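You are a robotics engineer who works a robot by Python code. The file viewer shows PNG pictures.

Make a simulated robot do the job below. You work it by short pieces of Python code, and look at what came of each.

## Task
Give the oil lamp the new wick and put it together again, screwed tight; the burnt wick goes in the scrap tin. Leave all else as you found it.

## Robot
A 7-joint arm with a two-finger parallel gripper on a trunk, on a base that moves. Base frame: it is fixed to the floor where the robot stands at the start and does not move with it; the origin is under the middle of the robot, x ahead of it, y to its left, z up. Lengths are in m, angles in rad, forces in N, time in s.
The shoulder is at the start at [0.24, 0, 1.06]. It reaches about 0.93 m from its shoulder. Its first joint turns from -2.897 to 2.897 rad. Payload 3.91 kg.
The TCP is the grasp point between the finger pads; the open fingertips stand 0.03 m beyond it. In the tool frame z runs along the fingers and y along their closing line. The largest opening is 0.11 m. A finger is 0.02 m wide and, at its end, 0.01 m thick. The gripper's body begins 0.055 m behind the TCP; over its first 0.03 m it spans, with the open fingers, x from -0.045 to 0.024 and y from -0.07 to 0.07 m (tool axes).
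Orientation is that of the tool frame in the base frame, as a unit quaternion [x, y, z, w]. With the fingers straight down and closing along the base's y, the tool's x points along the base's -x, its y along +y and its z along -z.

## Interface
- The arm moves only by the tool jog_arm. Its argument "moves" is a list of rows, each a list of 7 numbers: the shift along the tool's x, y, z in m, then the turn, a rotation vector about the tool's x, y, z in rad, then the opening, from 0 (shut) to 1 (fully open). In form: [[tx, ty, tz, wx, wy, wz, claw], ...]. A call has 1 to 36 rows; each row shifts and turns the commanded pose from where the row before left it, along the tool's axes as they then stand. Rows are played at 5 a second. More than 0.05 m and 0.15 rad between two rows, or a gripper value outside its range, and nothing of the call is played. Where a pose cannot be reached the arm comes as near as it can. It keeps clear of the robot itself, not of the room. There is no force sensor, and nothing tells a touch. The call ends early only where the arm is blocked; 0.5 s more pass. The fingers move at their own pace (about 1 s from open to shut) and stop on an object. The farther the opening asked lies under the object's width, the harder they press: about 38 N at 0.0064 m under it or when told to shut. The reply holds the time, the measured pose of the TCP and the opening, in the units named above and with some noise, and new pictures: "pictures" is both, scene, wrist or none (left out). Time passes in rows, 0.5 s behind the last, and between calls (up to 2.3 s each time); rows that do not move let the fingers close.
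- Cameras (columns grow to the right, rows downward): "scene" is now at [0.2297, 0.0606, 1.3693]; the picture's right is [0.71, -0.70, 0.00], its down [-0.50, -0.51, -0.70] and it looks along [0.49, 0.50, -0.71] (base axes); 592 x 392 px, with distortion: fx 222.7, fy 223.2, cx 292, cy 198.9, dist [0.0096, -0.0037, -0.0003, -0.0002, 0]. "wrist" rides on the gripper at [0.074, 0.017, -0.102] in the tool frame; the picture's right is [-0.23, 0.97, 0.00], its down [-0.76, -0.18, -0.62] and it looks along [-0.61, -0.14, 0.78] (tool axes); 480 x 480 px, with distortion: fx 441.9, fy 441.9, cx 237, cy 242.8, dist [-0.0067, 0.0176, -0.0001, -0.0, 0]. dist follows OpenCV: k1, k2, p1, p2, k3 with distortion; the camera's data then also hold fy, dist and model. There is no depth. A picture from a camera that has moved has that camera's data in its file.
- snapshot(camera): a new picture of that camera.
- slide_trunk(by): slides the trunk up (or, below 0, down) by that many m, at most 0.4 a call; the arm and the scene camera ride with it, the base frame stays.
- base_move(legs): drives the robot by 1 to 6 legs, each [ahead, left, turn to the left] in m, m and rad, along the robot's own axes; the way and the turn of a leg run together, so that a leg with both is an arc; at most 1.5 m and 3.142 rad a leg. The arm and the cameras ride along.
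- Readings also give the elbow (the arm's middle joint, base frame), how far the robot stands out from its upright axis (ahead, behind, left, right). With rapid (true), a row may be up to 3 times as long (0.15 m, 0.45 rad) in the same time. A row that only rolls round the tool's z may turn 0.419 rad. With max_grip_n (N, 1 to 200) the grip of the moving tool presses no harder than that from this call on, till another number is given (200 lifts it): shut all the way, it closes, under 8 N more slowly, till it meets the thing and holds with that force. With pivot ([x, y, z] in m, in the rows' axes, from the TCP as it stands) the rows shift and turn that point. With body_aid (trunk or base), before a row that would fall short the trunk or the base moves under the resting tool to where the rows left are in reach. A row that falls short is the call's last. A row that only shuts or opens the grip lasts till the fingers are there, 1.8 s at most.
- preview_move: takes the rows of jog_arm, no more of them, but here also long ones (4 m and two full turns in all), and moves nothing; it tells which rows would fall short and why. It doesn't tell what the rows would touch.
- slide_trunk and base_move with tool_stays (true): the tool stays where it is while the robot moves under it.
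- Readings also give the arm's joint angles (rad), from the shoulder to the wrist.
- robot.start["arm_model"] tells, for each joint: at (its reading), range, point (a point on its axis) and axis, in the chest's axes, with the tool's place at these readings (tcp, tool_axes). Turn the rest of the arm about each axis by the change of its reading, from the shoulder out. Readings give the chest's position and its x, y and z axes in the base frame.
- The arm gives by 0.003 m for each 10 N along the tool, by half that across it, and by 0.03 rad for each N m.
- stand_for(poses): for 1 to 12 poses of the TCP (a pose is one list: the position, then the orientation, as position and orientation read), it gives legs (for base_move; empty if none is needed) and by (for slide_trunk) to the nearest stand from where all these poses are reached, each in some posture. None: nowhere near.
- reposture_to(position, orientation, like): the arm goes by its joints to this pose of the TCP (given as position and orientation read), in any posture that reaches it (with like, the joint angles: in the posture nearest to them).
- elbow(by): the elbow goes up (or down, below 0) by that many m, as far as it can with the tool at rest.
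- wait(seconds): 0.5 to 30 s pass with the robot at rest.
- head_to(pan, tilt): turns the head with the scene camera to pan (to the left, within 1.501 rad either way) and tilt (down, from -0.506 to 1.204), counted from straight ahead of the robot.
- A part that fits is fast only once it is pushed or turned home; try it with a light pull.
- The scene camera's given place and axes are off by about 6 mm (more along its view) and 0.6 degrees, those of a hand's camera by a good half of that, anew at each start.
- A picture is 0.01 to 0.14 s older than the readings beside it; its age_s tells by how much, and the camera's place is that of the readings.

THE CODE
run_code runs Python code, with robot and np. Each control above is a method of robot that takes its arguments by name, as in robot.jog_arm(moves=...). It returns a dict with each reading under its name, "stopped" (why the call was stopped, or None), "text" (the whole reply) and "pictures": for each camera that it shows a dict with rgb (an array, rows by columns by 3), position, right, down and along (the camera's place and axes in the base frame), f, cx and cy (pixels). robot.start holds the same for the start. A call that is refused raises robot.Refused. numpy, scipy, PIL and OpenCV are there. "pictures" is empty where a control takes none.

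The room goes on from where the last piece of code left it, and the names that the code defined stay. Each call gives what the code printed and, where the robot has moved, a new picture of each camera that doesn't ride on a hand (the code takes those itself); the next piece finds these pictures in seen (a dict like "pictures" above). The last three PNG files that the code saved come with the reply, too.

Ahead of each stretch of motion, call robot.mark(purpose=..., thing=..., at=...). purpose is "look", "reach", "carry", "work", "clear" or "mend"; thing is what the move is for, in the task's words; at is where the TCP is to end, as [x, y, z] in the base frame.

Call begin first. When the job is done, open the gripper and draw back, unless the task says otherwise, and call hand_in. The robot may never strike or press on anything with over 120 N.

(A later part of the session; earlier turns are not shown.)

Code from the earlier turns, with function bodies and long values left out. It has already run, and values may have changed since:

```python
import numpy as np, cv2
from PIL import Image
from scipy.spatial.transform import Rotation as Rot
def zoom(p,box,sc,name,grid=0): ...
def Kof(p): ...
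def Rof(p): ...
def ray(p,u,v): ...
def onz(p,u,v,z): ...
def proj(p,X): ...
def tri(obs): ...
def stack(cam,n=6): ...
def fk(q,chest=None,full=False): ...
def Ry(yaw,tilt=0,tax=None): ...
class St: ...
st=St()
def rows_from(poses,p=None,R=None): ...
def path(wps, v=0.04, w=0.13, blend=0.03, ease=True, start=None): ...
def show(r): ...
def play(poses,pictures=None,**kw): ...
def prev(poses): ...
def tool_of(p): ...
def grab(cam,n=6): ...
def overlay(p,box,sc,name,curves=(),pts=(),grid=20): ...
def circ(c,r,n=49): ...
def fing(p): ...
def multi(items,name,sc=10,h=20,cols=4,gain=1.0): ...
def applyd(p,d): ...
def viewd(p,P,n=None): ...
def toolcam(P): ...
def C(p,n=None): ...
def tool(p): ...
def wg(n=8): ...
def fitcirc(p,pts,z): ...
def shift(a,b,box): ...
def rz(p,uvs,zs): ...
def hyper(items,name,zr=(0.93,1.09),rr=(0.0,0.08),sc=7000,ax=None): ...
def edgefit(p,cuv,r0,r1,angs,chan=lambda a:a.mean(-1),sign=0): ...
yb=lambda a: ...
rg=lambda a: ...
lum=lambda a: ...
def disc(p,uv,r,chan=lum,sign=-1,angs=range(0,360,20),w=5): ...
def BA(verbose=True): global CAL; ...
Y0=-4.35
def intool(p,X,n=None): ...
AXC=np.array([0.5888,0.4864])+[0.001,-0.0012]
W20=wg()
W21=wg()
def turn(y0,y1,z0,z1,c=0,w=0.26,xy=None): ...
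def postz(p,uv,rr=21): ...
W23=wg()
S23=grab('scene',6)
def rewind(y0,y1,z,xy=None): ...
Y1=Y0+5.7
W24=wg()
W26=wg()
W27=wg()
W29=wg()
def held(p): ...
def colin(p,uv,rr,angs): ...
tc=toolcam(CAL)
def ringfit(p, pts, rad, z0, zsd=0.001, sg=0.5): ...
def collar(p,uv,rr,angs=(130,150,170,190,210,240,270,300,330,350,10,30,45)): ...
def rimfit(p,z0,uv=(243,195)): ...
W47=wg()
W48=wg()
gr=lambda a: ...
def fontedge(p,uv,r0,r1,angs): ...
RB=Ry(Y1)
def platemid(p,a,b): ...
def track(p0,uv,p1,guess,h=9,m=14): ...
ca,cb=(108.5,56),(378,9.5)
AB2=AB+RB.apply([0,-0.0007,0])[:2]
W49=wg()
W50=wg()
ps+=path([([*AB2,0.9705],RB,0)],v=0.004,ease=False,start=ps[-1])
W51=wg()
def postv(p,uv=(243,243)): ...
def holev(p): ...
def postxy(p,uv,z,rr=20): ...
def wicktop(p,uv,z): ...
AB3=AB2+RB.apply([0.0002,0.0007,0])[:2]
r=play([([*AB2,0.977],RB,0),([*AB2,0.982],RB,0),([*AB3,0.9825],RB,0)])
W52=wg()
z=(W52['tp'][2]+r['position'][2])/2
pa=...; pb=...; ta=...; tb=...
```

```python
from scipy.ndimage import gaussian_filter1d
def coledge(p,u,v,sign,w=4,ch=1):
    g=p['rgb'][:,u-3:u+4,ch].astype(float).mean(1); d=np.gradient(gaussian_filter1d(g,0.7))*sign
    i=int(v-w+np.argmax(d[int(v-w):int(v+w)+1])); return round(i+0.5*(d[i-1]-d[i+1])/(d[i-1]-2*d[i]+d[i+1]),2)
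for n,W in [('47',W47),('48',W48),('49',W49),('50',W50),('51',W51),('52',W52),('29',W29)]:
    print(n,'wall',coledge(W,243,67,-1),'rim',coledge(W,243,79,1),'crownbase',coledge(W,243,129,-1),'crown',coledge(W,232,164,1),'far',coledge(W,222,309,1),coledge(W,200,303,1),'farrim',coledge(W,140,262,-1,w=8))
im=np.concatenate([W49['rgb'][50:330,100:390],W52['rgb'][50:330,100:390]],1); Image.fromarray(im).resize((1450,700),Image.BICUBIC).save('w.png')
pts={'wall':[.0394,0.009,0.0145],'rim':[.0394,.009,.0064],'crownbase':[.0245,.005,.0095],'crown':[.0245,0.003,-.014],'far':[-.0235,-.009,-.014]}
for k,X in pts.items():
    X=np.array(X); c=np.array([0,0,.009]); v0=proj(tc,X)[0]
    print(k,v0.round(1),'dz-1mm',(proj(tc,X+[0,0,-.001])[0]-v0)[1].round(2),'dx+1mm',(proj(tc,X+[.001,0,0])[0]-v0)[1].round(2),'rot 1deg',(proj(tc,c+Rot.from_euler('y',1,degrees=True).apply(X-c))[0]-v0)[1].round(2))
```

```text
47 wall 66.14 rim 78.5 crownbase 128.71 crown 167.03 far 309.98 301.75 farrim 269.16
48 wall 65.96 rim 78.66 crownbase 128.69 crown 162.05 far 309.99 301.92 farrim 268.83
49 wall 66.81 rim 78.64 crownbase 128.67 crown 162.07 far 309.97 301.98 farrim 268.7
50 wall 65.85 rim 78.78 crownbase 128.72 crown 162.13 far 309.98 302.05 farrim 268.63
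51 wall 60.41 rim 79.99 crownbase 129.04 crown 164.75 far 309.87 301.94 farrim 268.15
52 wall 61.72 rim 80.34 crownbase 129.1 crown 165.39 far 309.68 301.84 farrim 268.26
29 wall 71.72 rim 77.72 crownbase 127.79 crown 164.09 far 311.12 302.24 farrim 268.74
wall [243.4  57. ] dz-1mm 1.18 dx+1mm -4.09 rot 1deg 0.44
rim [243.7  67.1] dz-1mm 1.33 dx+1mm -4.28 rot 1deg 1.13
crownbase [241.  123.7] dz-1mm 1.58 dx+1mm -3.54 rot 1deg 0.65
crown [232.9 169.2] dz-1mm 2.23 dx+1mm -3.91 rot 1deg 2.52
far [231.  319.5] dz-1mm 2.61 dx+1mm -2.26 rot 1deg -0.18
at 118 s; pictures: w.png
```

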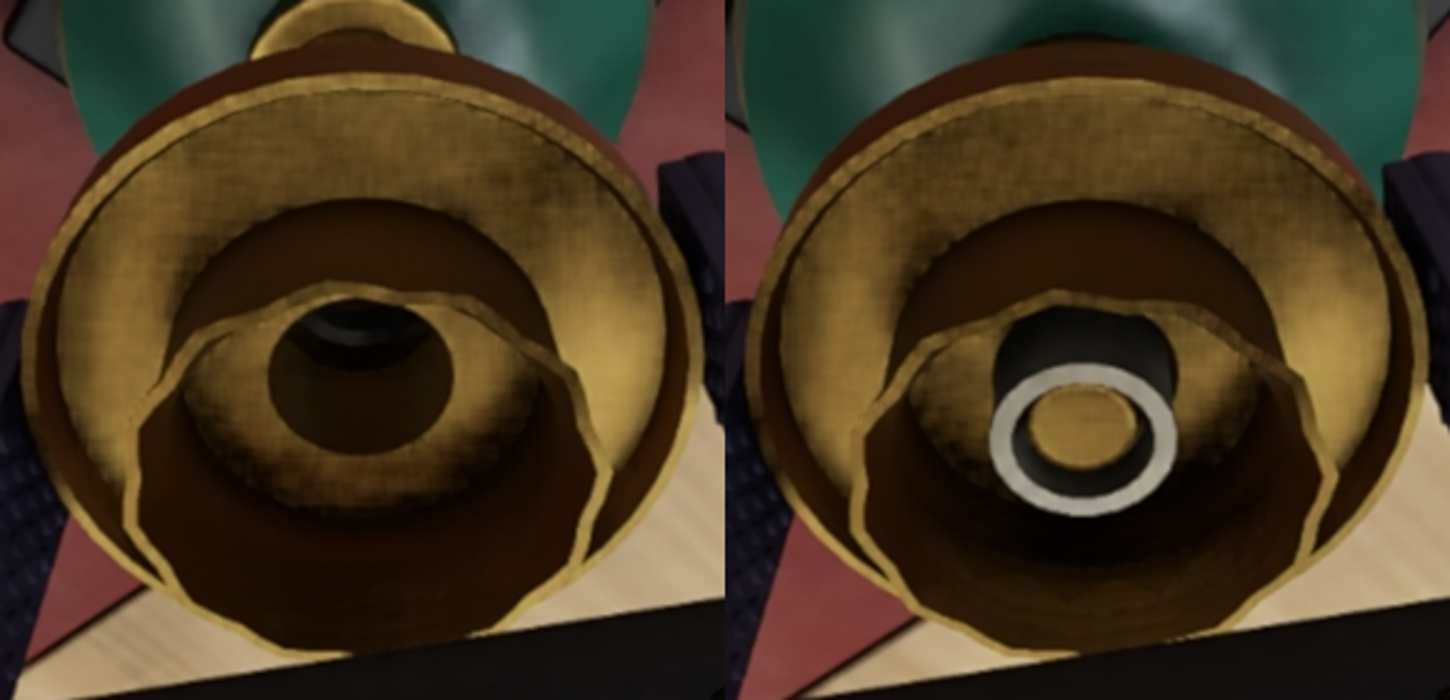

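```python
AB3=AB3+RB.apply([-0.0001,-0.0001,0])[:2]
r=play([([*AB3,z],RB,0) for z in (0.981,0.979,0.977)])
W53=wg()
z=(W53['tp'][2]+r['position'][2])/2
zoom(W53,(190,160,300,270),8,'w.png',10)
for n,W in [('53',W53)]:
    print(n,'rim',coledge(W,243,79,1),'crownbase',coledge(W,243,129,-1),'crown',coledge(W,232,164,1),'far',coledge(W,222,309,1))
```

```text
t 118.9 stopped None pos [0.5901, 0.4863, 0.9781] cmd [0.5894 0.4857 0.977 ] gap 0.0778
  q [-0.255, 1.646, -1.593, 1.386, -1.496, 1.562, -2.852] elbow [0.5776, 0.1217, 1.1846] rot err [ 0.0013 -0.0016 -0.0018] chest [0.1398, 0.0005, 1.1575]
  tool [0.59   0.4856 0.9784] err [ 0.0006 -0.0001  0.0014] rot [ 0.0009 -0.002  -0.0005]
53 rim 80.28 crownbase 129.16 crown 165.55 far 309.62
at 119 s; pictures: scene, w.png
```

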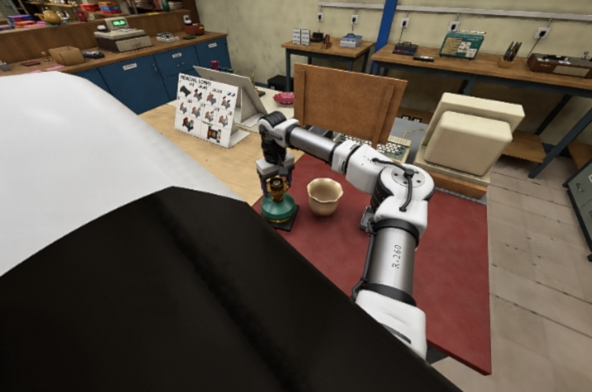

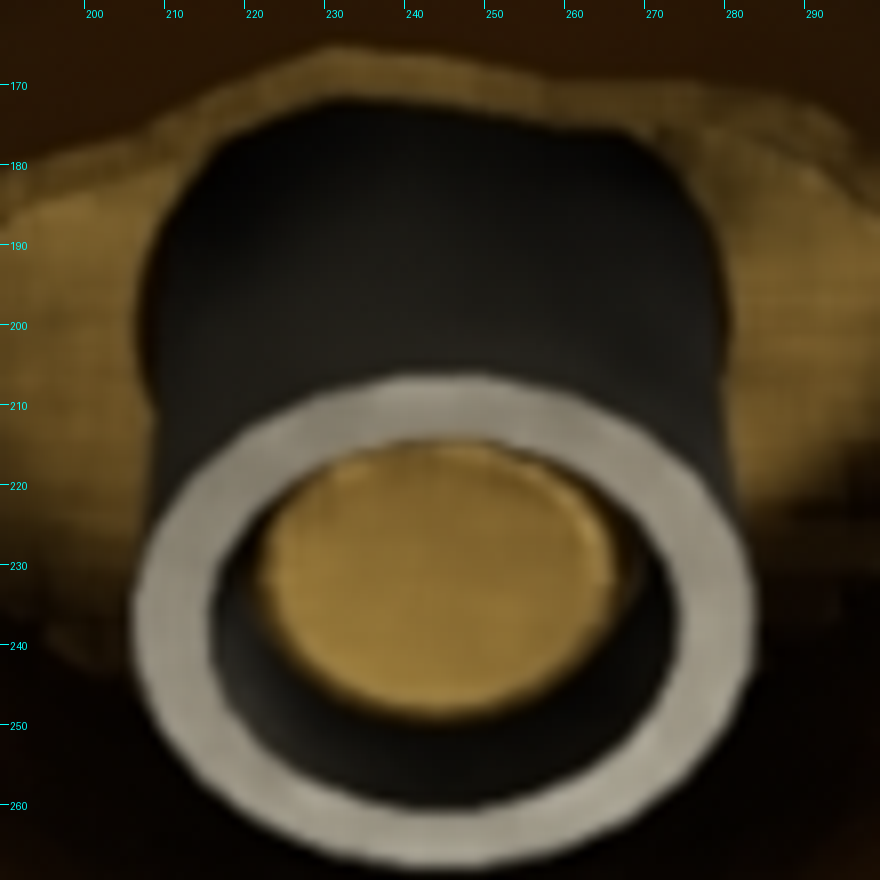

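```python
robot.mark(purpose='work',thing='lamp burner',at=[0.589,0.486,0.970])
r=play([([*AB3,z],RB,0) for z in (0.975,0.973,0.971)])
W54=wg()
def postc(p,uv):
    e=np.array(edgefit(p,uv,14,26,range(0,360,15),lambda a:a[...,0]-a[...,2],-1),np.float32)
    (cx,cy),(a,b),t=cv2.fitEllipse(e); return round(cx,1),round(cy,1),round(a,1),round(b,1)
def state(W,v=242):
    print('post',postc(W,(244,v)),'rim',coledge(W,243,79,1),'crownbase',coledge(W,243,129,-1),'crown',coledge(W,232,164,1))
state(W54)
zoom(W54,(190,160,300,290),7,'w.png',10)
```

```text
t 119.7 stopped None pos [0.5897, 0.4858, 0.9756] cmd [0.5894 0.4857 0.971 ] gap 0.0778
  q [-0.253, 1.642, -1.595, 1.389, -1.499, 1.555, -2.85] elbow [0.5771, 0.1227, 1.1835] rot err [ 0.0081 -0.0037 -0.0002] chest [0.1395, 0.0001, 1.1577]
  tool [0.5887 0.4869 0.9765] err [-0.0007  0.0012  0.0055] rot [ 0.0049 -0.0025 -0.0009]
post (242.0, 236.8, 36.6, 44.4) rim 82.17 crownbase 129.82 crown 168.93
at 120 s; pictures: scene, w.png
```

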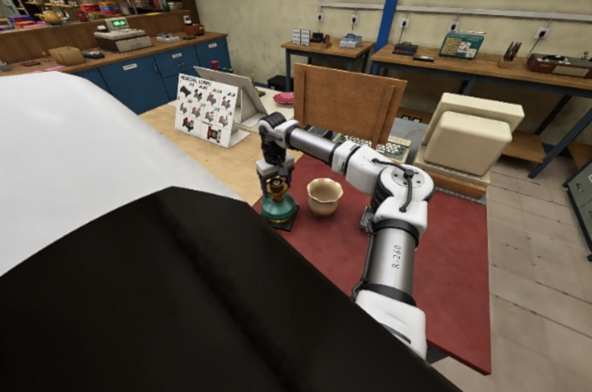

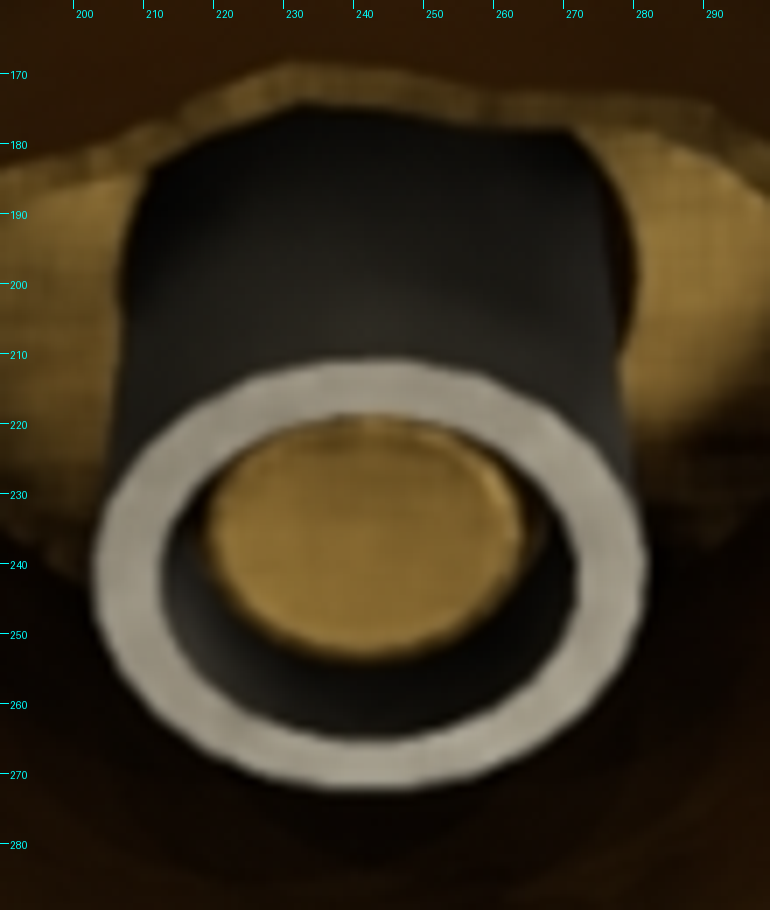

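```python
def plate(W,rz=None):
    pa,pb=proj(C(W),[CAL['p1']+CAL['p3']-CAL['p2'],CAL['p2']])
    ta,tb=track(W48,ca,W,pa),track(W48,cb,W,pb)
    if rz: W['rz']=rz
    return platemid(W,ta[0],tb[0]),np.round(ta[0],1),np.round(tb[0],1)
for n,W,rz in [('23',W23,.9712),('26',W26,.9731),('52',W52,.9827),('53',W53,.9781),('54',W54,.9756)]: print(n,plate(W,rz))
print('53',postc(W53,(244,232)),'52',postc(W52,(243,219)),'26',postc(W26,(244,244)),'23',postc(W23,(243,246)))
for z in (0.9745,0.976,0.9775): print(z,fitcirc(tc,edgefit(W54,(242,236.8),14,26,range(0,360,15),lambda a:a[...,0]-a[...,2],-1),z-0.982))
print('26',fitcirc(tc,edgefit(W26,(244,244),14,26,range(0,360,15),lambda a:a[...,0]-a[...,2],-1),0.9728-0.982))
print('53',fitcirc(tc,edgefit(W53,(244,232),14,26,range(0,360,15),lambda a:a[...,0]-a[...,2],-1),0.9783-0.982))
S54=grab('scene',10)
im=np.concatenate([S23['rgb'][160:225,250:305],S54['rgb'][160:225,250:305]],1); Image.fromarray(im).resize((1320,780),Image.BICUBIC).save('s.png')
im=np.concatenate([W26['rgb'][0:330,60:420],W54['rgb'][0:330,60:420]],1); Image.fromarray(im).resize((1440,660),Image.BICUBIC).save('w.png')
```

```text
23 ((array([1.000e-04, 0.000e+00, 1.408e-01]), 0.18), array([79. , 92.9]), array([414.8,  38. ]))
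26 ((array([-0.0013,  0.    ,  0.142 ]), 0.1795), array([81.2, 94.5]), array([413.6,  40. ]))
52 ((array([0.0006, 0.0006, 0.1521]), 0.1793), array([85.8, 84.9]), array([408.6,  31. ]))
53 ((array([-1.000e-04,  8.000e-04,  1.473e-01]), 0.1796), array([84.1, 88.9]), array([412. ,  34.5]))
54 ((array([9.000e-04, 1.000e-04, 1.452e-01]), 0.1795), array([81.3, 89. ]), array([411.8,  33.9]))
53 (244.3, 231.6, 34.1, 44.1) 52 (242.6, 219.8, 34.0, 42.6) 26 (243.8, 244.7, 36.6, 46.1) 23 (243.2, 246.3, 37.2, 46.6)
0.9745 (array([ 0.0007046, -0.0003082]), np.float64(0.0058714841896500254))
0.976 (array([-0.00042914, -0.00055233]), np.float64(0.005965730604391308))
0.9775 (array([-0.00156288, -0.00079645]), np.float64(0.006059977019132587))
26 (array([-0.00099079, -0.00012693]), np.float64(0.0062037467278217686))
53 (array([-0.00081276,  0.00011488]), np.float64(0.005975044662655355))
at 120 s; pictures: s.png, w.png
```

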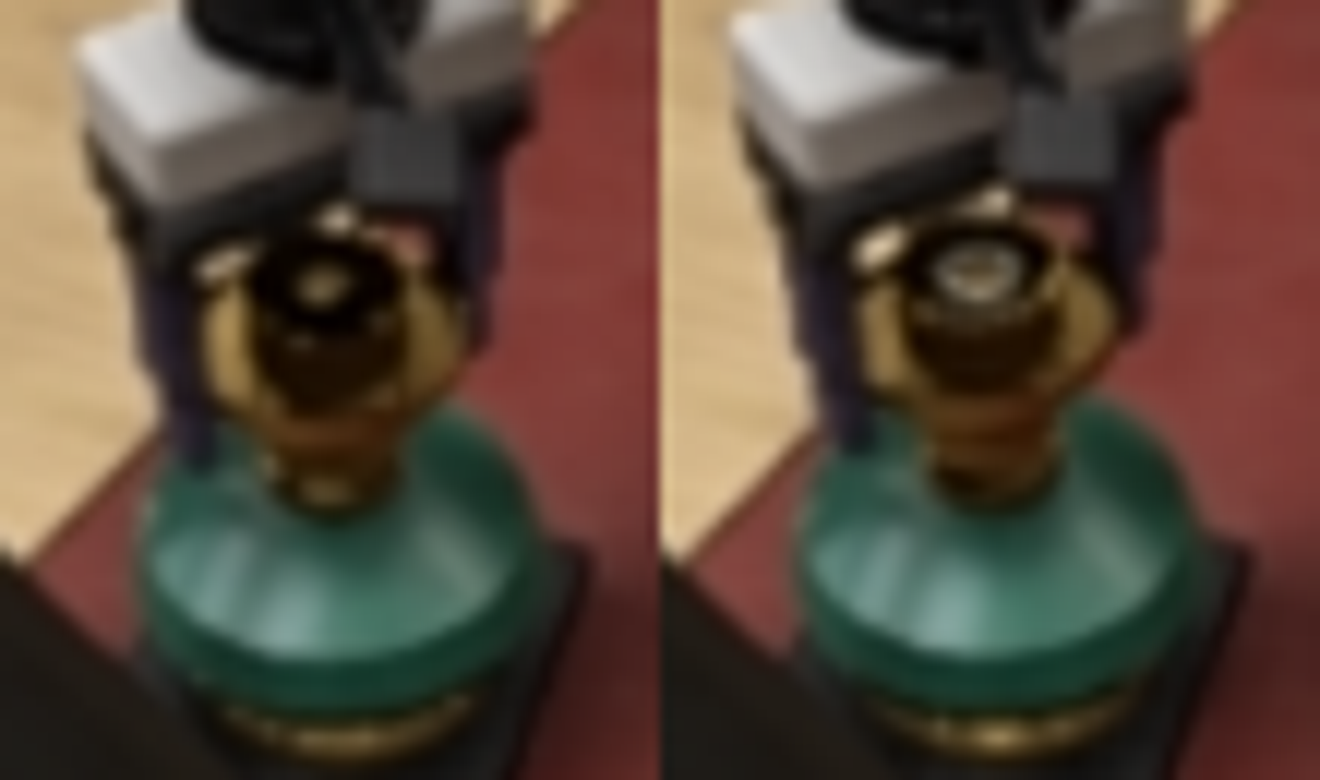

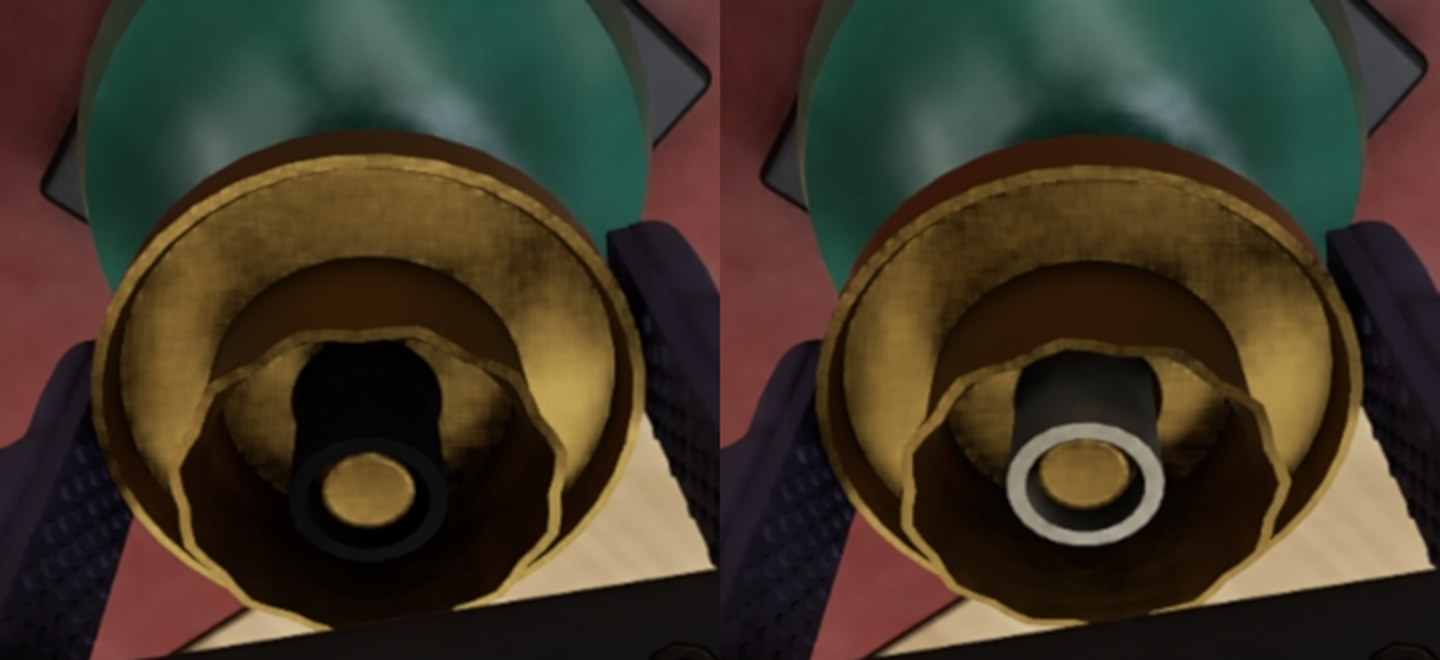

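```python
def bpose(yaw,z,tilt,xy,c=0):
    R=Ry(yaw)*Rot.from_euler('y',-tilt)
    g=np.array([*xy,z-0.009]); return (g-R.apply([0,0,0.009]),R,c)
def turn2(y0,y1,z0,z1,tilt,xy0,xy1,w=0.24):
    out=[]
    for p,R,c in turn(0,1,0,1,w=w/abs(y1-y0)):
        k=p[2]; out.append(bpose(y0+(y1-y0)*k,z0+(z1-z0)*k,tilt,xy0+(xy1-xy0)*k))
    return out
TL=np.radians(2.5)
r=play([bpose(Y1,0.9745,0,AB3),bpose(Y1,0.975,TL/2,AB3),bpose(Y1,0.9745,TL,AB3),bpose(Y1,0.973,TL,AB3)])
W55=wg(); state(W55,238)
r=play(turn2(Y1,Y1-1.5,0.973,0.9725,TL,AB3,AB3),rapid=True)
W56=wg(); state(W56,240)
im=np.concatenate([W55['rgb'][50:330,100:390],W56['rgb'][50:330,100:390]],1); Image.fromarray(im).resize((1450,700),Image.BICUBIC).save('w.png')
```

```text
t 120.8 stopped None pos [0.5901, 0.4846, 0.9753] cmd [0.5893 0.4853 0.973 ] gap 0.0777
  q [-0.225, 1.635, -1.588, 1.428, -1.513, 1.522, -2.84] elbow [0.5812, 0.1153, 1.178] rot err [0.0009 0.0033 0.0011] chest [0.1396, 0.0002, 1.1576]
  tool [0.5887 0.4841 0.9758] err [-0.0006 -0.0012  0.0029] rot [-0.0022  0.0042  0.0001]
post (245.3, 242.2, 40.4, 42.2) rim 80.75 crownbase 128.82 crown 166.83
t 122.8 stopped None pos [0.5877, 0.4863, 0.975] cmd [0.589  0.4857 0.9725] gap 0.0777
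  q [-0.257, 1.67, -1.627, 1.41, -1.504, 1.538, -1.328] elbow [0.5765, 0.1234, 1.1895] rot err [0.0033 0.0013 0.0019] chest [0.1391, -0.0008, 1.1546]
  tool [0.5882 0.4867 0.9743] err [-0.0008  0.0009  0.0018] rot [0.0036 0.0026 0.0003]
post (245.0, 243.5, 39.1, 42.4) rim 81.55 crownbase 128.85 crown 166.67
at 123 s; pictures: scene, w.png
```

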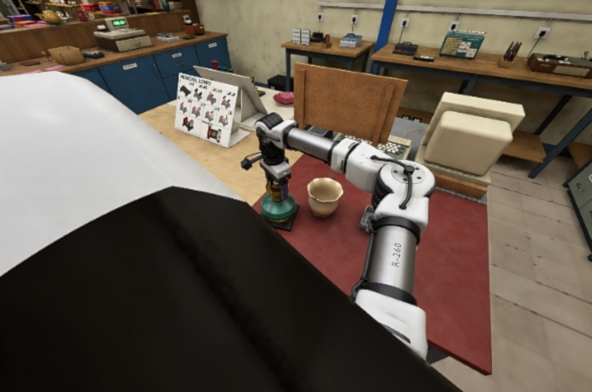

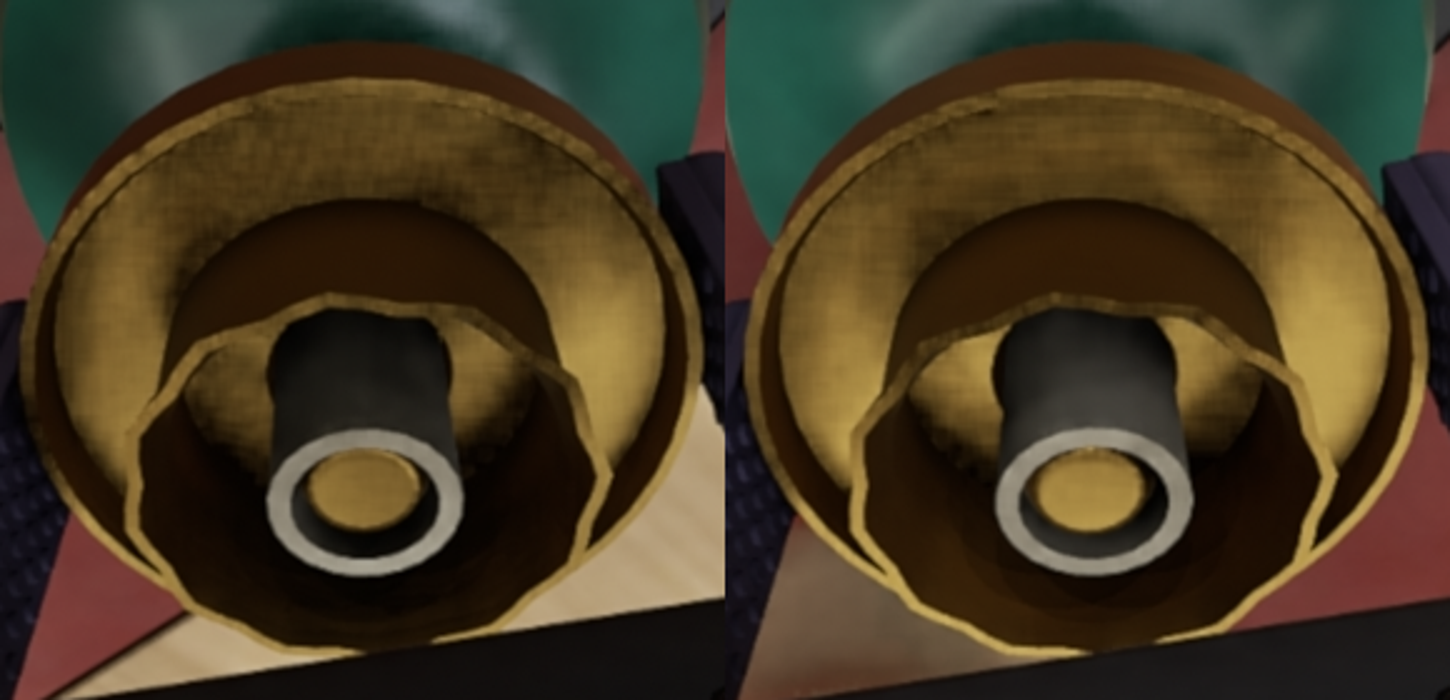

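```python
TL2=np.radians(2.0)
ps=[]
for p,R,c in turn(0,1,0,1,w=0.26/4.2):
    k=p[2]; ps.append(bpose(Y1-1.5-4.2*k,0.9725-0.0015*k,TL+(TL2-TL)*min(1,3*k),AB3+(AXC-AB3)*k))
r=play(ps,rapid=True)
W57=wg(); state(W57,246)
zoom(W57,(80,40,400,330),3,'w.png',20)
```

```text
t 126.7 stopped None pos [0.59, 0.484, 0.9735] cmd [0.5899 0.4849 0.971 ] gap 0.0777
  q [-0.25, 1.78, -1.766, 1.405, -1.316, 1.386, 2.822] elbow [0.5769, 0.1189, 1.2253] rot err [-0.0036  0.0016 -0.0025] chest [0.1403, -0.0002, 1.1566]
  tool [0.5902 0.485  0.9739] err [0.0003 0.0001 0.0029] rot [-0.0031  0.0016 -0.0013]
post (244.8, 248.8, 33.2, 44.9) rim 79.74 crownbase 128.23 crown 165.18
at 127 s; pictures: scene, w.png
```

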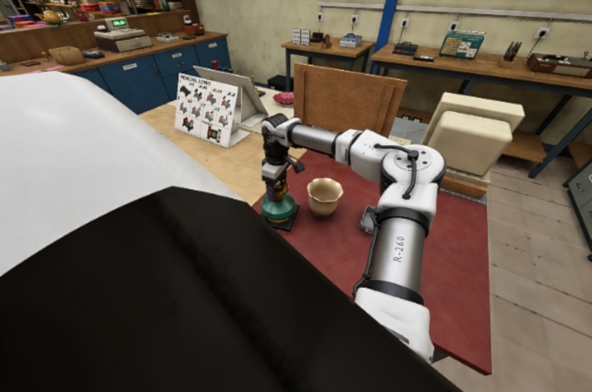

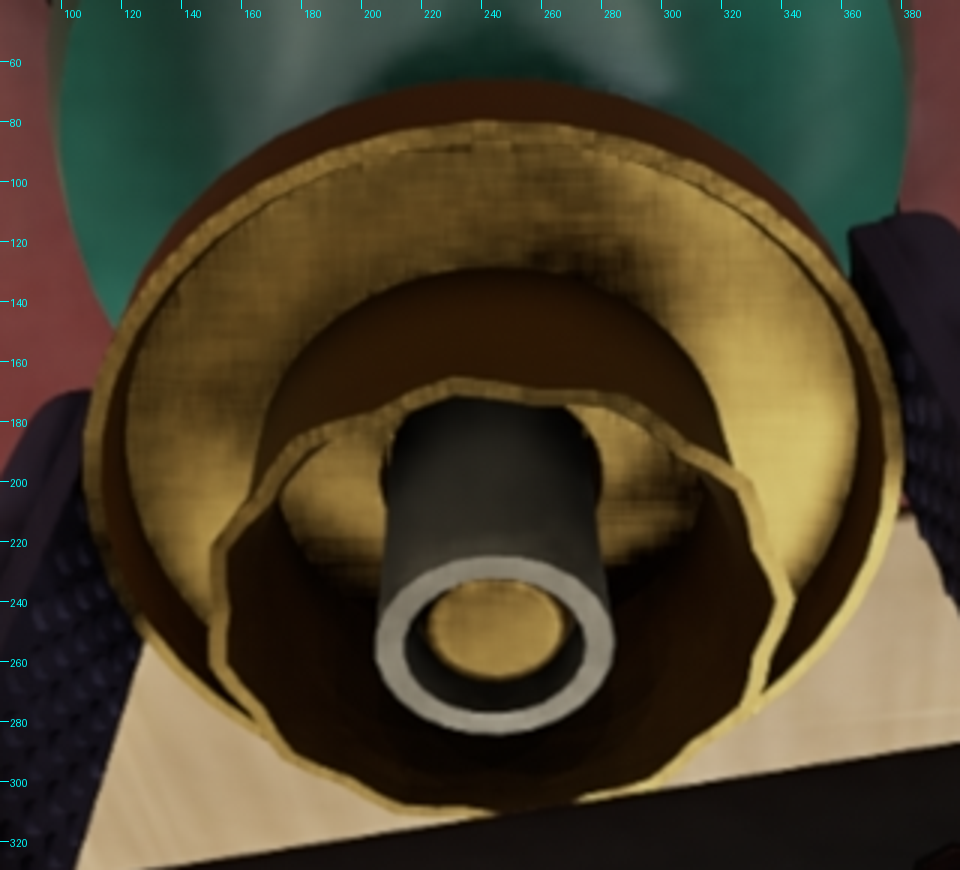

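```python
pz=0.9715
a=bpose(Y0,0.972,TL2,AXC); 
ps=[(a[0],a[1],0.68),bpose(Y0,0.972,TL2/2,AXC,0.9),bpose(Y0,pz,0,AXC,0.9)]
t=turn(Y0,Y1,pz,pz,0.9,w=0.40,xy=AXC); t[-1]=(t[-1][0],t[-1][1],0.82)
ps+=t+[(np.array([*AXC,pz]),Ry(Y1),0.0)]*2
r=play(ps)
W58=wg()
def height(W,v):
    pv=postc(W,(244,v)); rim=coledge(W,243,76,1,w=7); cbv=coledge(W,243,127,-1,w=7)
    return pv[:2],rim,cbv,'D',round(pv[1]/2.4-cbv/1.58,2)
for n,W,v in [('20 tight',W20,250),('21',W21,250),('23 5.7',W23,246),('24 5.7',W24,249),('26 11.4',W26,244),('27 11.4',W27,244),('58',W58,248)]: print(n,height(W,v))
zoom(W58,(80,40,400,330),3,'w.png',20)
```

```text
t 131.9 stopped None pos [0.5885, 0.4855, 0.9718] cmd [0.5898 0.4852 0.9715] gap 0.0774
  q [-0.255, 1.637, -1.597, 1.384, -1.497, 1.559, -2.854] elbow [0.5791, 0.1237, 1.1783] rot err [-0.0025  0.0031 -0.0018] chest [0.1401, -0.0002, 1.1566]
  tool [0.589  0.4855 0.9718] err [-0.0008  0.0003  0.0003] rot [-0.0019  0.0048 -0.0011]
20 tight ((242.7, 250.7), np.float64(72.13), np.float64(123.81), 'D', np.float64(26.1))
21 ((242.5, 250.2), np.float64(72.5), np.float64(123.68), 'D', np.float64(25.97))
23 5.7 ((243.1, 246.2), np.float64(72.2), np.float64(124.02), 'D', np.float64(24.09))
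24 5.7 ((243.6, 249.3), np.float64(76.69), np.float64(127.29), 'D', np.float64(23.31))
26 11.4 ((243.8, 244.7), np.float64(77.01), np.float64(127.66), 'D', np.float64(21.16))
27 11.4 ((243.9, 244.1), np.float64(77.4), np.float64(127.85), 'D', np.float64(20.79))
58 ((244.4, 247.5), np.float64(76.2), np.float64(127.2), 'D', np.float64(22.62))
at 132 s; pictures: scene, w.png
```

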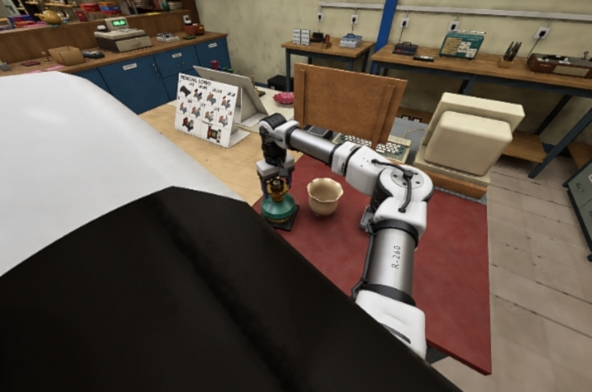

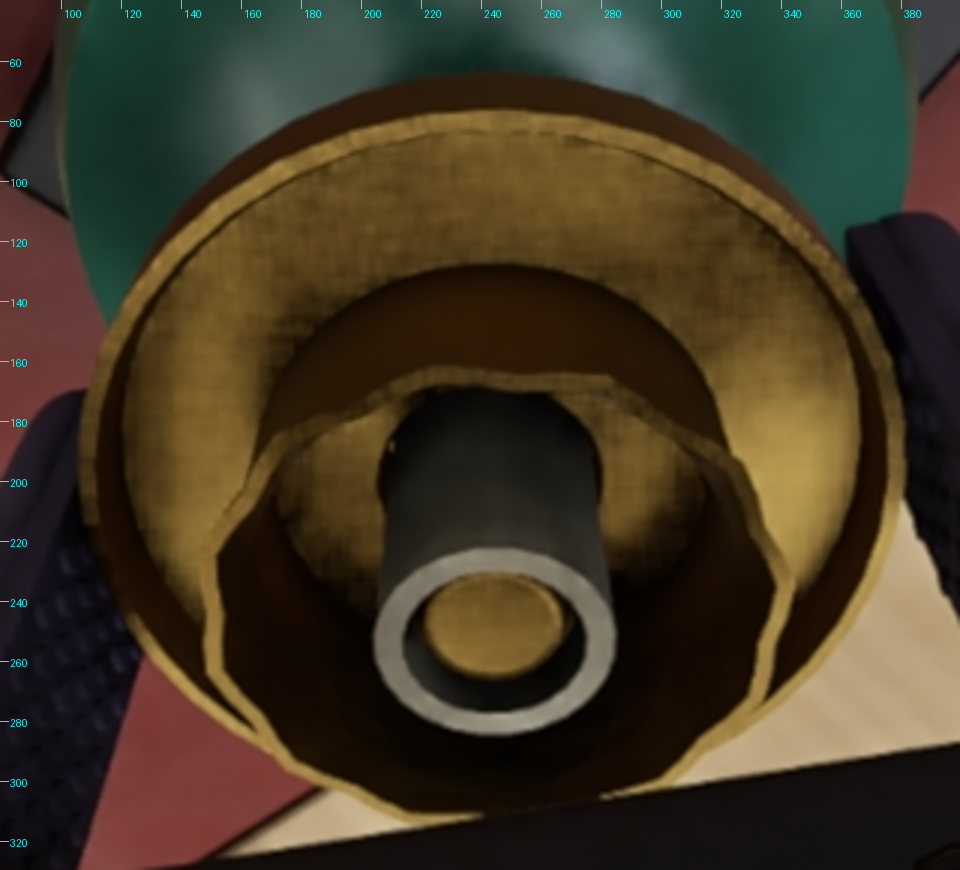

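```python
r=play(turn(Y1,Y1-4.7,0.9715,0.9692),rapid=True)
W59=wg(); print(height(W59,251),shift(W58,W59,(190,150,300,185)))
S59=grab('scene',6)
zoom(W59,(80,40,400,330),3,'w.png',20)
```

```text
t 136.3 stopped None pos [0.5898, 0.4869, 0.9711] cmd [0.5898 0.4852 0.9692] gap 0.0774
  q [-0.265, 1.745, -1.724, 1.384, -1.372, 1.457, 1.836] elbow [0.5756, 0.1257, 1.2095] rot err [-0.0004 -0.004  -0.0061] chest [0.1399, -0.0006, 1.1531]
  tool [0.59   0.4863 0.9704] err [0.0002 0.0011 0.0012] rot [-0.0027 -0.0029 -0.0048]
((243.4, 250.7), np.float64(76.25), np.float64(127.08), 'D', np.float64(24.03)) (np.float32(-0.28), np.float32(0.47), 0.86)
at 136 s; pictures: scene, w.png
```

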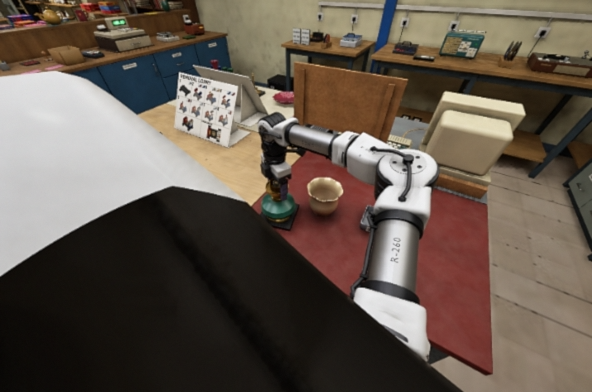

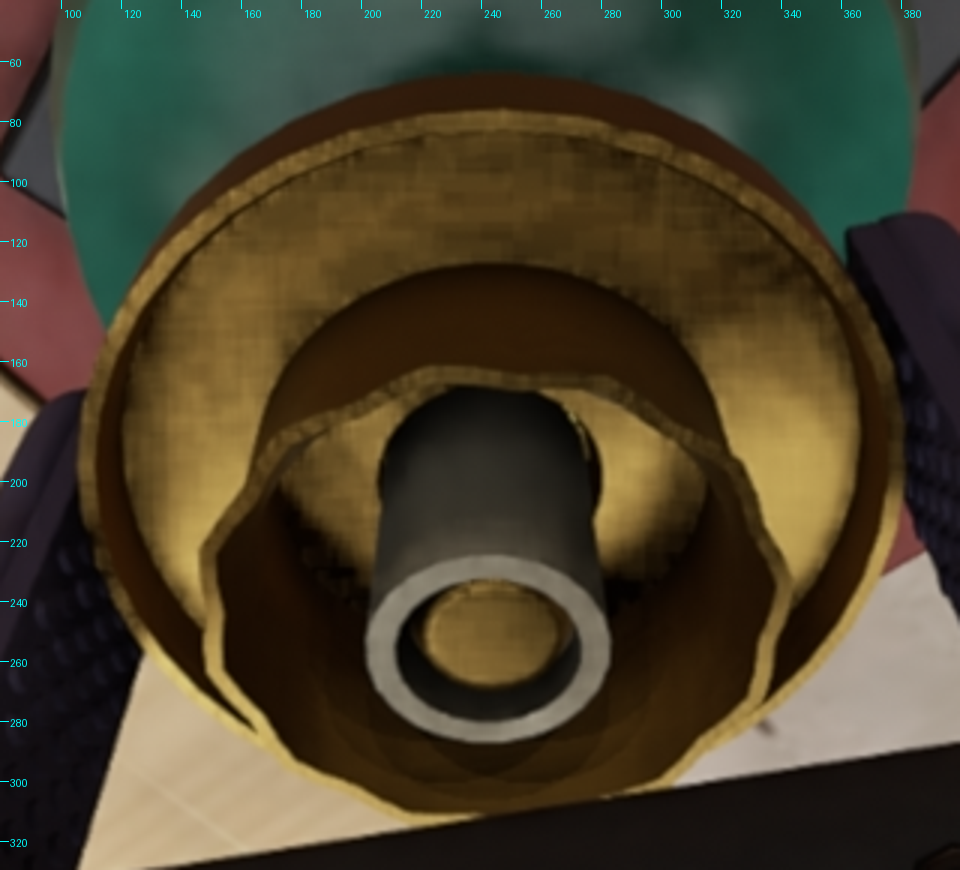

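```python
r=play(turn(Y1-4.7,Y0,0.9692,0.969),rapid=True)
W60=wg(); print(height(W60,252),shift(W58,W60,(190,150,300,185)))
if abs((W60['tR']*st.R.inv()).as_rotvec()[2])<0.012:
    r=play(rewind(Y0,Y1,0.969))
    W61=wg(); print(height(W61,250))
    zoom(W61,(80,40,400,330),3,'w.png',20)
```

```text
t 137.8 stopped None pos [0.5895, 0.4865, 0.9708] cmd [0.5898 0.4852 0.969 ] gap 0.0774
  q [-0.274, 1.791, -1.782, 1.384, -1.311, 1.414, 2.819] elbow [0.5715, 0.1298, 1.2238] rot err [-0.0028 -0.0005  0.0019] chest [0.1399, -0.0006, 1.1531]
  tool [0.5896 0.4854 0.9705] err [-0.0002  0.0002  0.0015] rot [-0.0061  0.002   0.0017]
((243.6, 252.1), np.float64(76.23), np.float64(127.04), 'D', np.float64(24.64)) (np.float32(-1.85), np.float32(-0.43), 0.784)
t 143.1 stopped None pos [0.5893, 0.4872, 0.9706] cmd [0.5898 0.4852 0.969 ] gap 0.0783
  q [-0.251, 1.639, -1.595, 1.388, -1.497, 1.555, -2.857] elbow [0.5813, 0.1225, 1.1774] rot err [0.0044 0.0009 0.0026] chest [0.1398, -0.0004, 1.1531]
  tool [0.5904 0.4856 0.9698] err [0.0006 0.0004 0.0008] rot [0.0013 0.0032 0.0025]
((243.8, 250.6), np.float64(73.92), np.float64(124.83), 'D', np.float64(25.41))
at 143 s; pictures: scene, w.png
```

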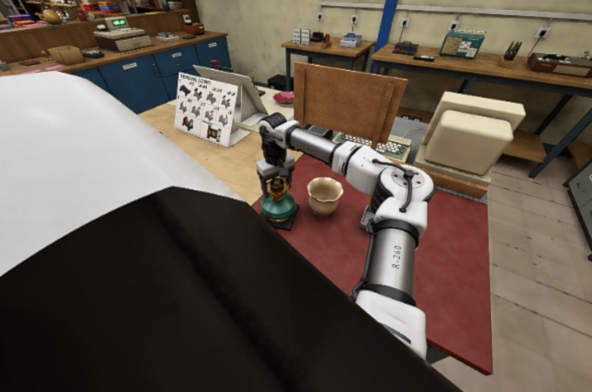

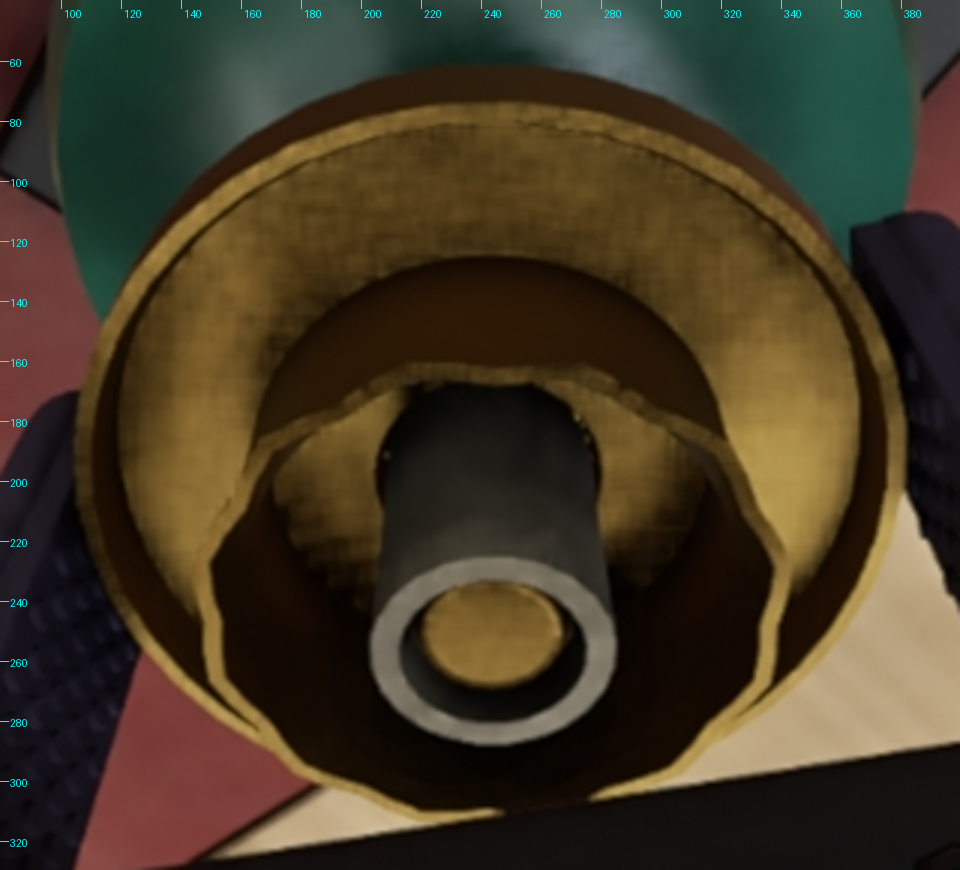

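```python
def crown_phase(W):
    from scipy.ndimage import map_coordinates
    a=np.radians(np.r_[np.arange(50,140,2),np.arange(220,310,2),np.arange(-40,40,2)]); rs=np.arange(0.021,0.029,0.0001); out=[]
    g=W['rgb'][...,1].astype(float)
    return None
ycur=Y1; hist=[]
for step in (1.0,0.5,0.5,0.5):
    r=play(turn(ycur,ycur-step,st.p[2],0.9685,w=0.2),rapid=True); ycur-=step
    W=wg(4); lag=((W['tR']*st.R.inv()).as_rotvec()[2]+(Rot.from_quat(r['orientation'])*st.R.inv()).as_rotvec()[2])/2
    sl=(shift(W61,W,(140,212,162,245)),shift(W61,W,(328,208,350,242)))
    print('turned',round(Y1-ycur,2),'lag',round(lag,4),sl,height(W,252)); hist.append(W)
    if r['stopped'] or lag>0.012 or abs(sl[0][1]-sl[1][1])>5: break
S62=grab('scene',6)
im=np.concatenate([W61['rgb'][50:330,100:390],W['rgb'][50:330,100:390]],1); Image.fromarray(im).resize((1450,700),Image.BICUBIC).save('w.png')
im=np.concatenate([S59['rgb'][150:245,245:315],S62['rgb'][150:245,245:315]],1); Image.fromarray(im).resize((1120,760),Image.BICUBIC).save('s.png')
```

```text
t 144.8 stopped None pos [0.5898, 0.4866, 0.9691] cmd [0.5898 0.4852 0.9685] gap 0.0783
  q [-0.253, 1.658, -1.62, 1.388, -1.477, 1.536, -1.862] elbow [0.5779, 0.1235, 1.1798] rot err [0.002  0.0003 0.0079] chest [0.1399, -0.0006, 1.1531]
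  tool [0.5896 0.4857 0.9699] err [-0.0002  0.0005  0.0014] rot [ 0.0041 -0.0005  0.0087]
turned 1.0 lag 0.0083 ((np.float32(-2.51), np.float32(-5.53), 0.886), (np.float32(-0.33), np.float32(0.58), 0.949)) ((243.5, 251.0), np.float64(73.87), np.float64(124.61), 'D', np.float64(25.72))
at 145 s; pictures: scene, w.png, s.png
```

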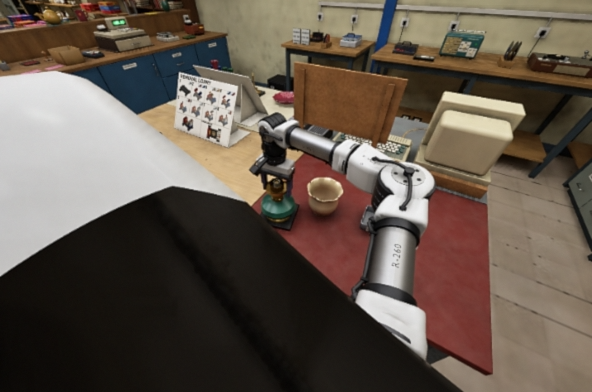

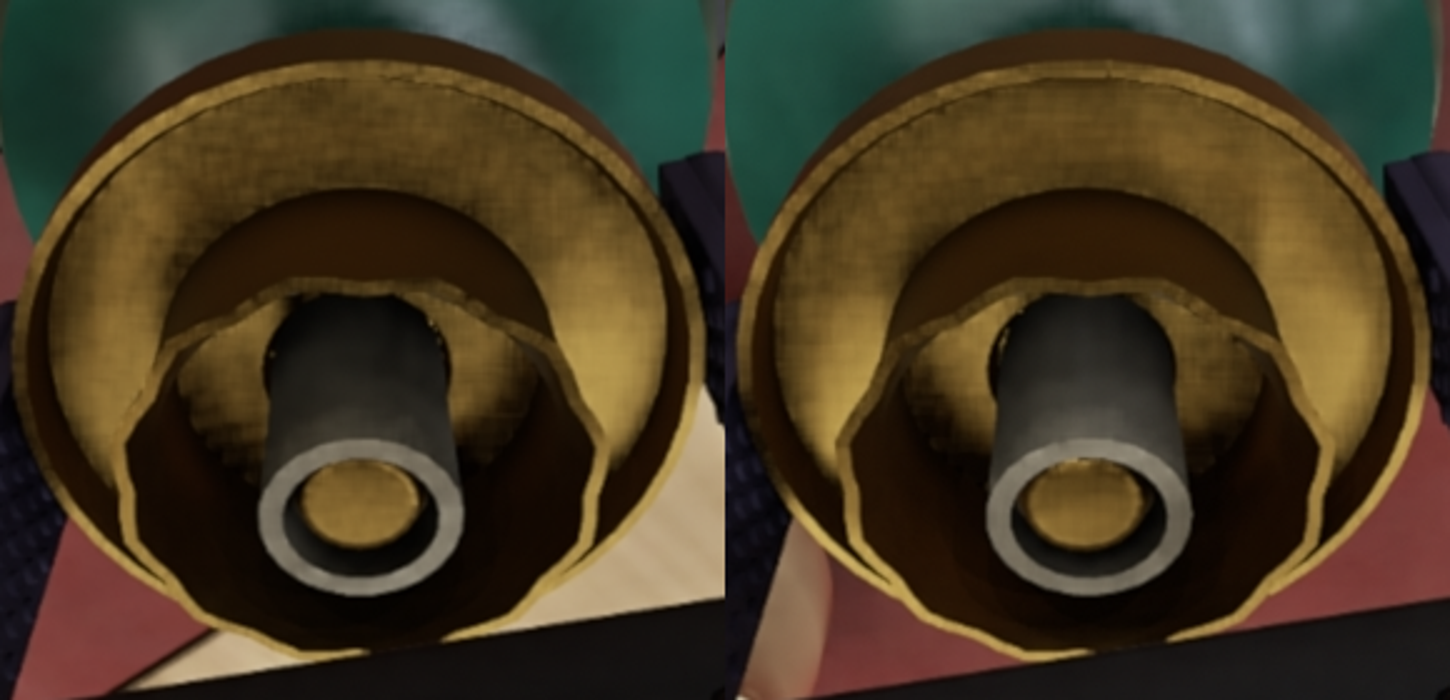

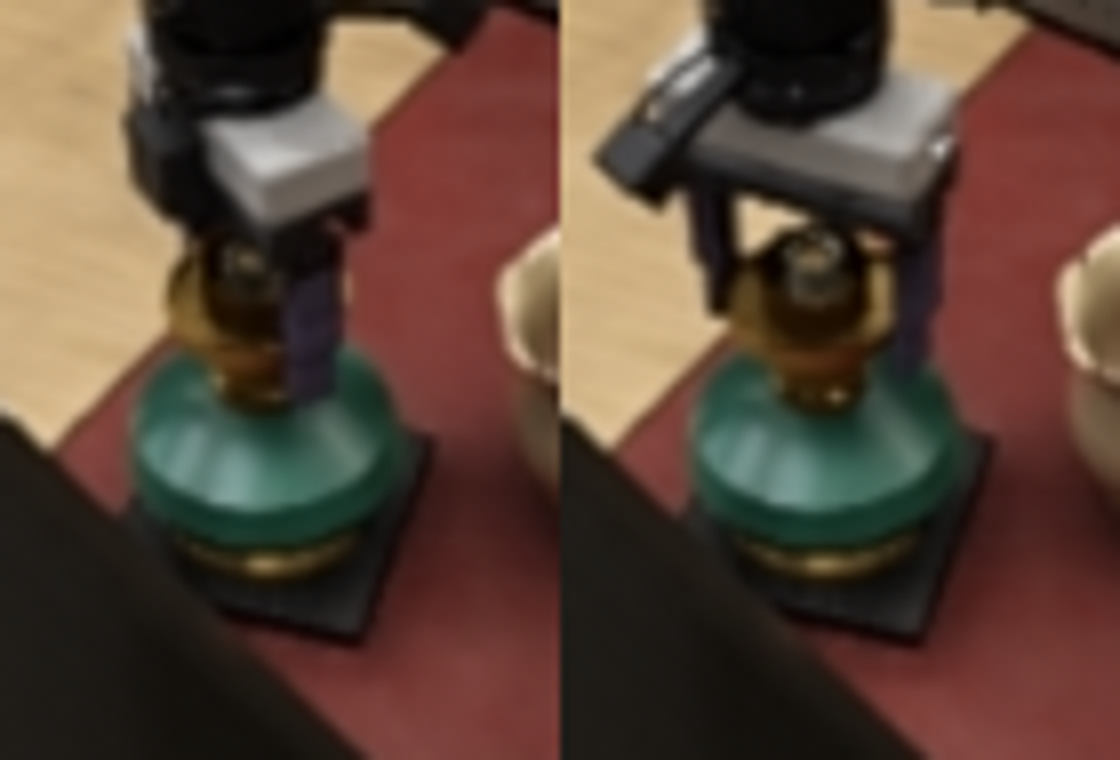

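```python
Wref=hist[-1]
for step in (0.4,0.4,0.4):
    r=play(turn(ycur,ycur-step,st.p[2],0.9685,w=0.14)); ycur-=step
    W=wg(4); lag=((W['tR']*st.R.inv()).as_rotvec()[2]+(Rot.from_quat(r['orientation'])*st.R.inv()).as_rotvec()[2])/2
    sl=(shift(Wref,W,(140,212,162,245)),shift(Wref,W,(328,208,350,242)))
    print('turned',round(Y1-ycur,2),'lag',round(lag,4),sl,height(W,252)); hist.append(W)
    if r['stopped'] or lag>0.013 or abs(sl[1][1])>4: break
S63=grab('scene',6)
im=np.concatenate([Wref['rgb'][50:330,100:390],W['rgb'][50:330,100:390]],1); Image.fromarray(im).resize((1450,700),Image.BICUBIC).save('w.png')
im=np.concatenate([S59['rgb'][150:245,245:315],S63['rgb'][150:245,245:315]],1); Image.fromarray(im).resize((1120,760),Image.BICUBIC).save('s.png')
```

```text
t 146.1 stopped None pos [0.5884, 0.4866, 0.971] cmd [0.5898 0.4852 0.9685] gap 0.0771
  q [-0.255, 1.634, -1.606, 1.386, -1.499, 1.548, -1.492] elbow [0.5793, 0.1257, 1.1786] rot err [-0.0019  0.002   0.04  ] chest [0.1391, -0.0001, 1.1587]
  tool [0.588  0.4857 0.969 ] err [-0.0018  0.0005  0.0005] rot [0.0006 0.0035 0.0401]
turned 1.4 lag 0.04 ((np.float32(2.15), np.float32(9.1), 0.887), (np.float32(-0.88), np.float32(-3.69), 0.869)) ((244.5, 253.9), np.float64(78.51), np.float64(128.88), 'D', np.float64(24.22))
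at 146 s; pictures: scene, w.png, s.png
```

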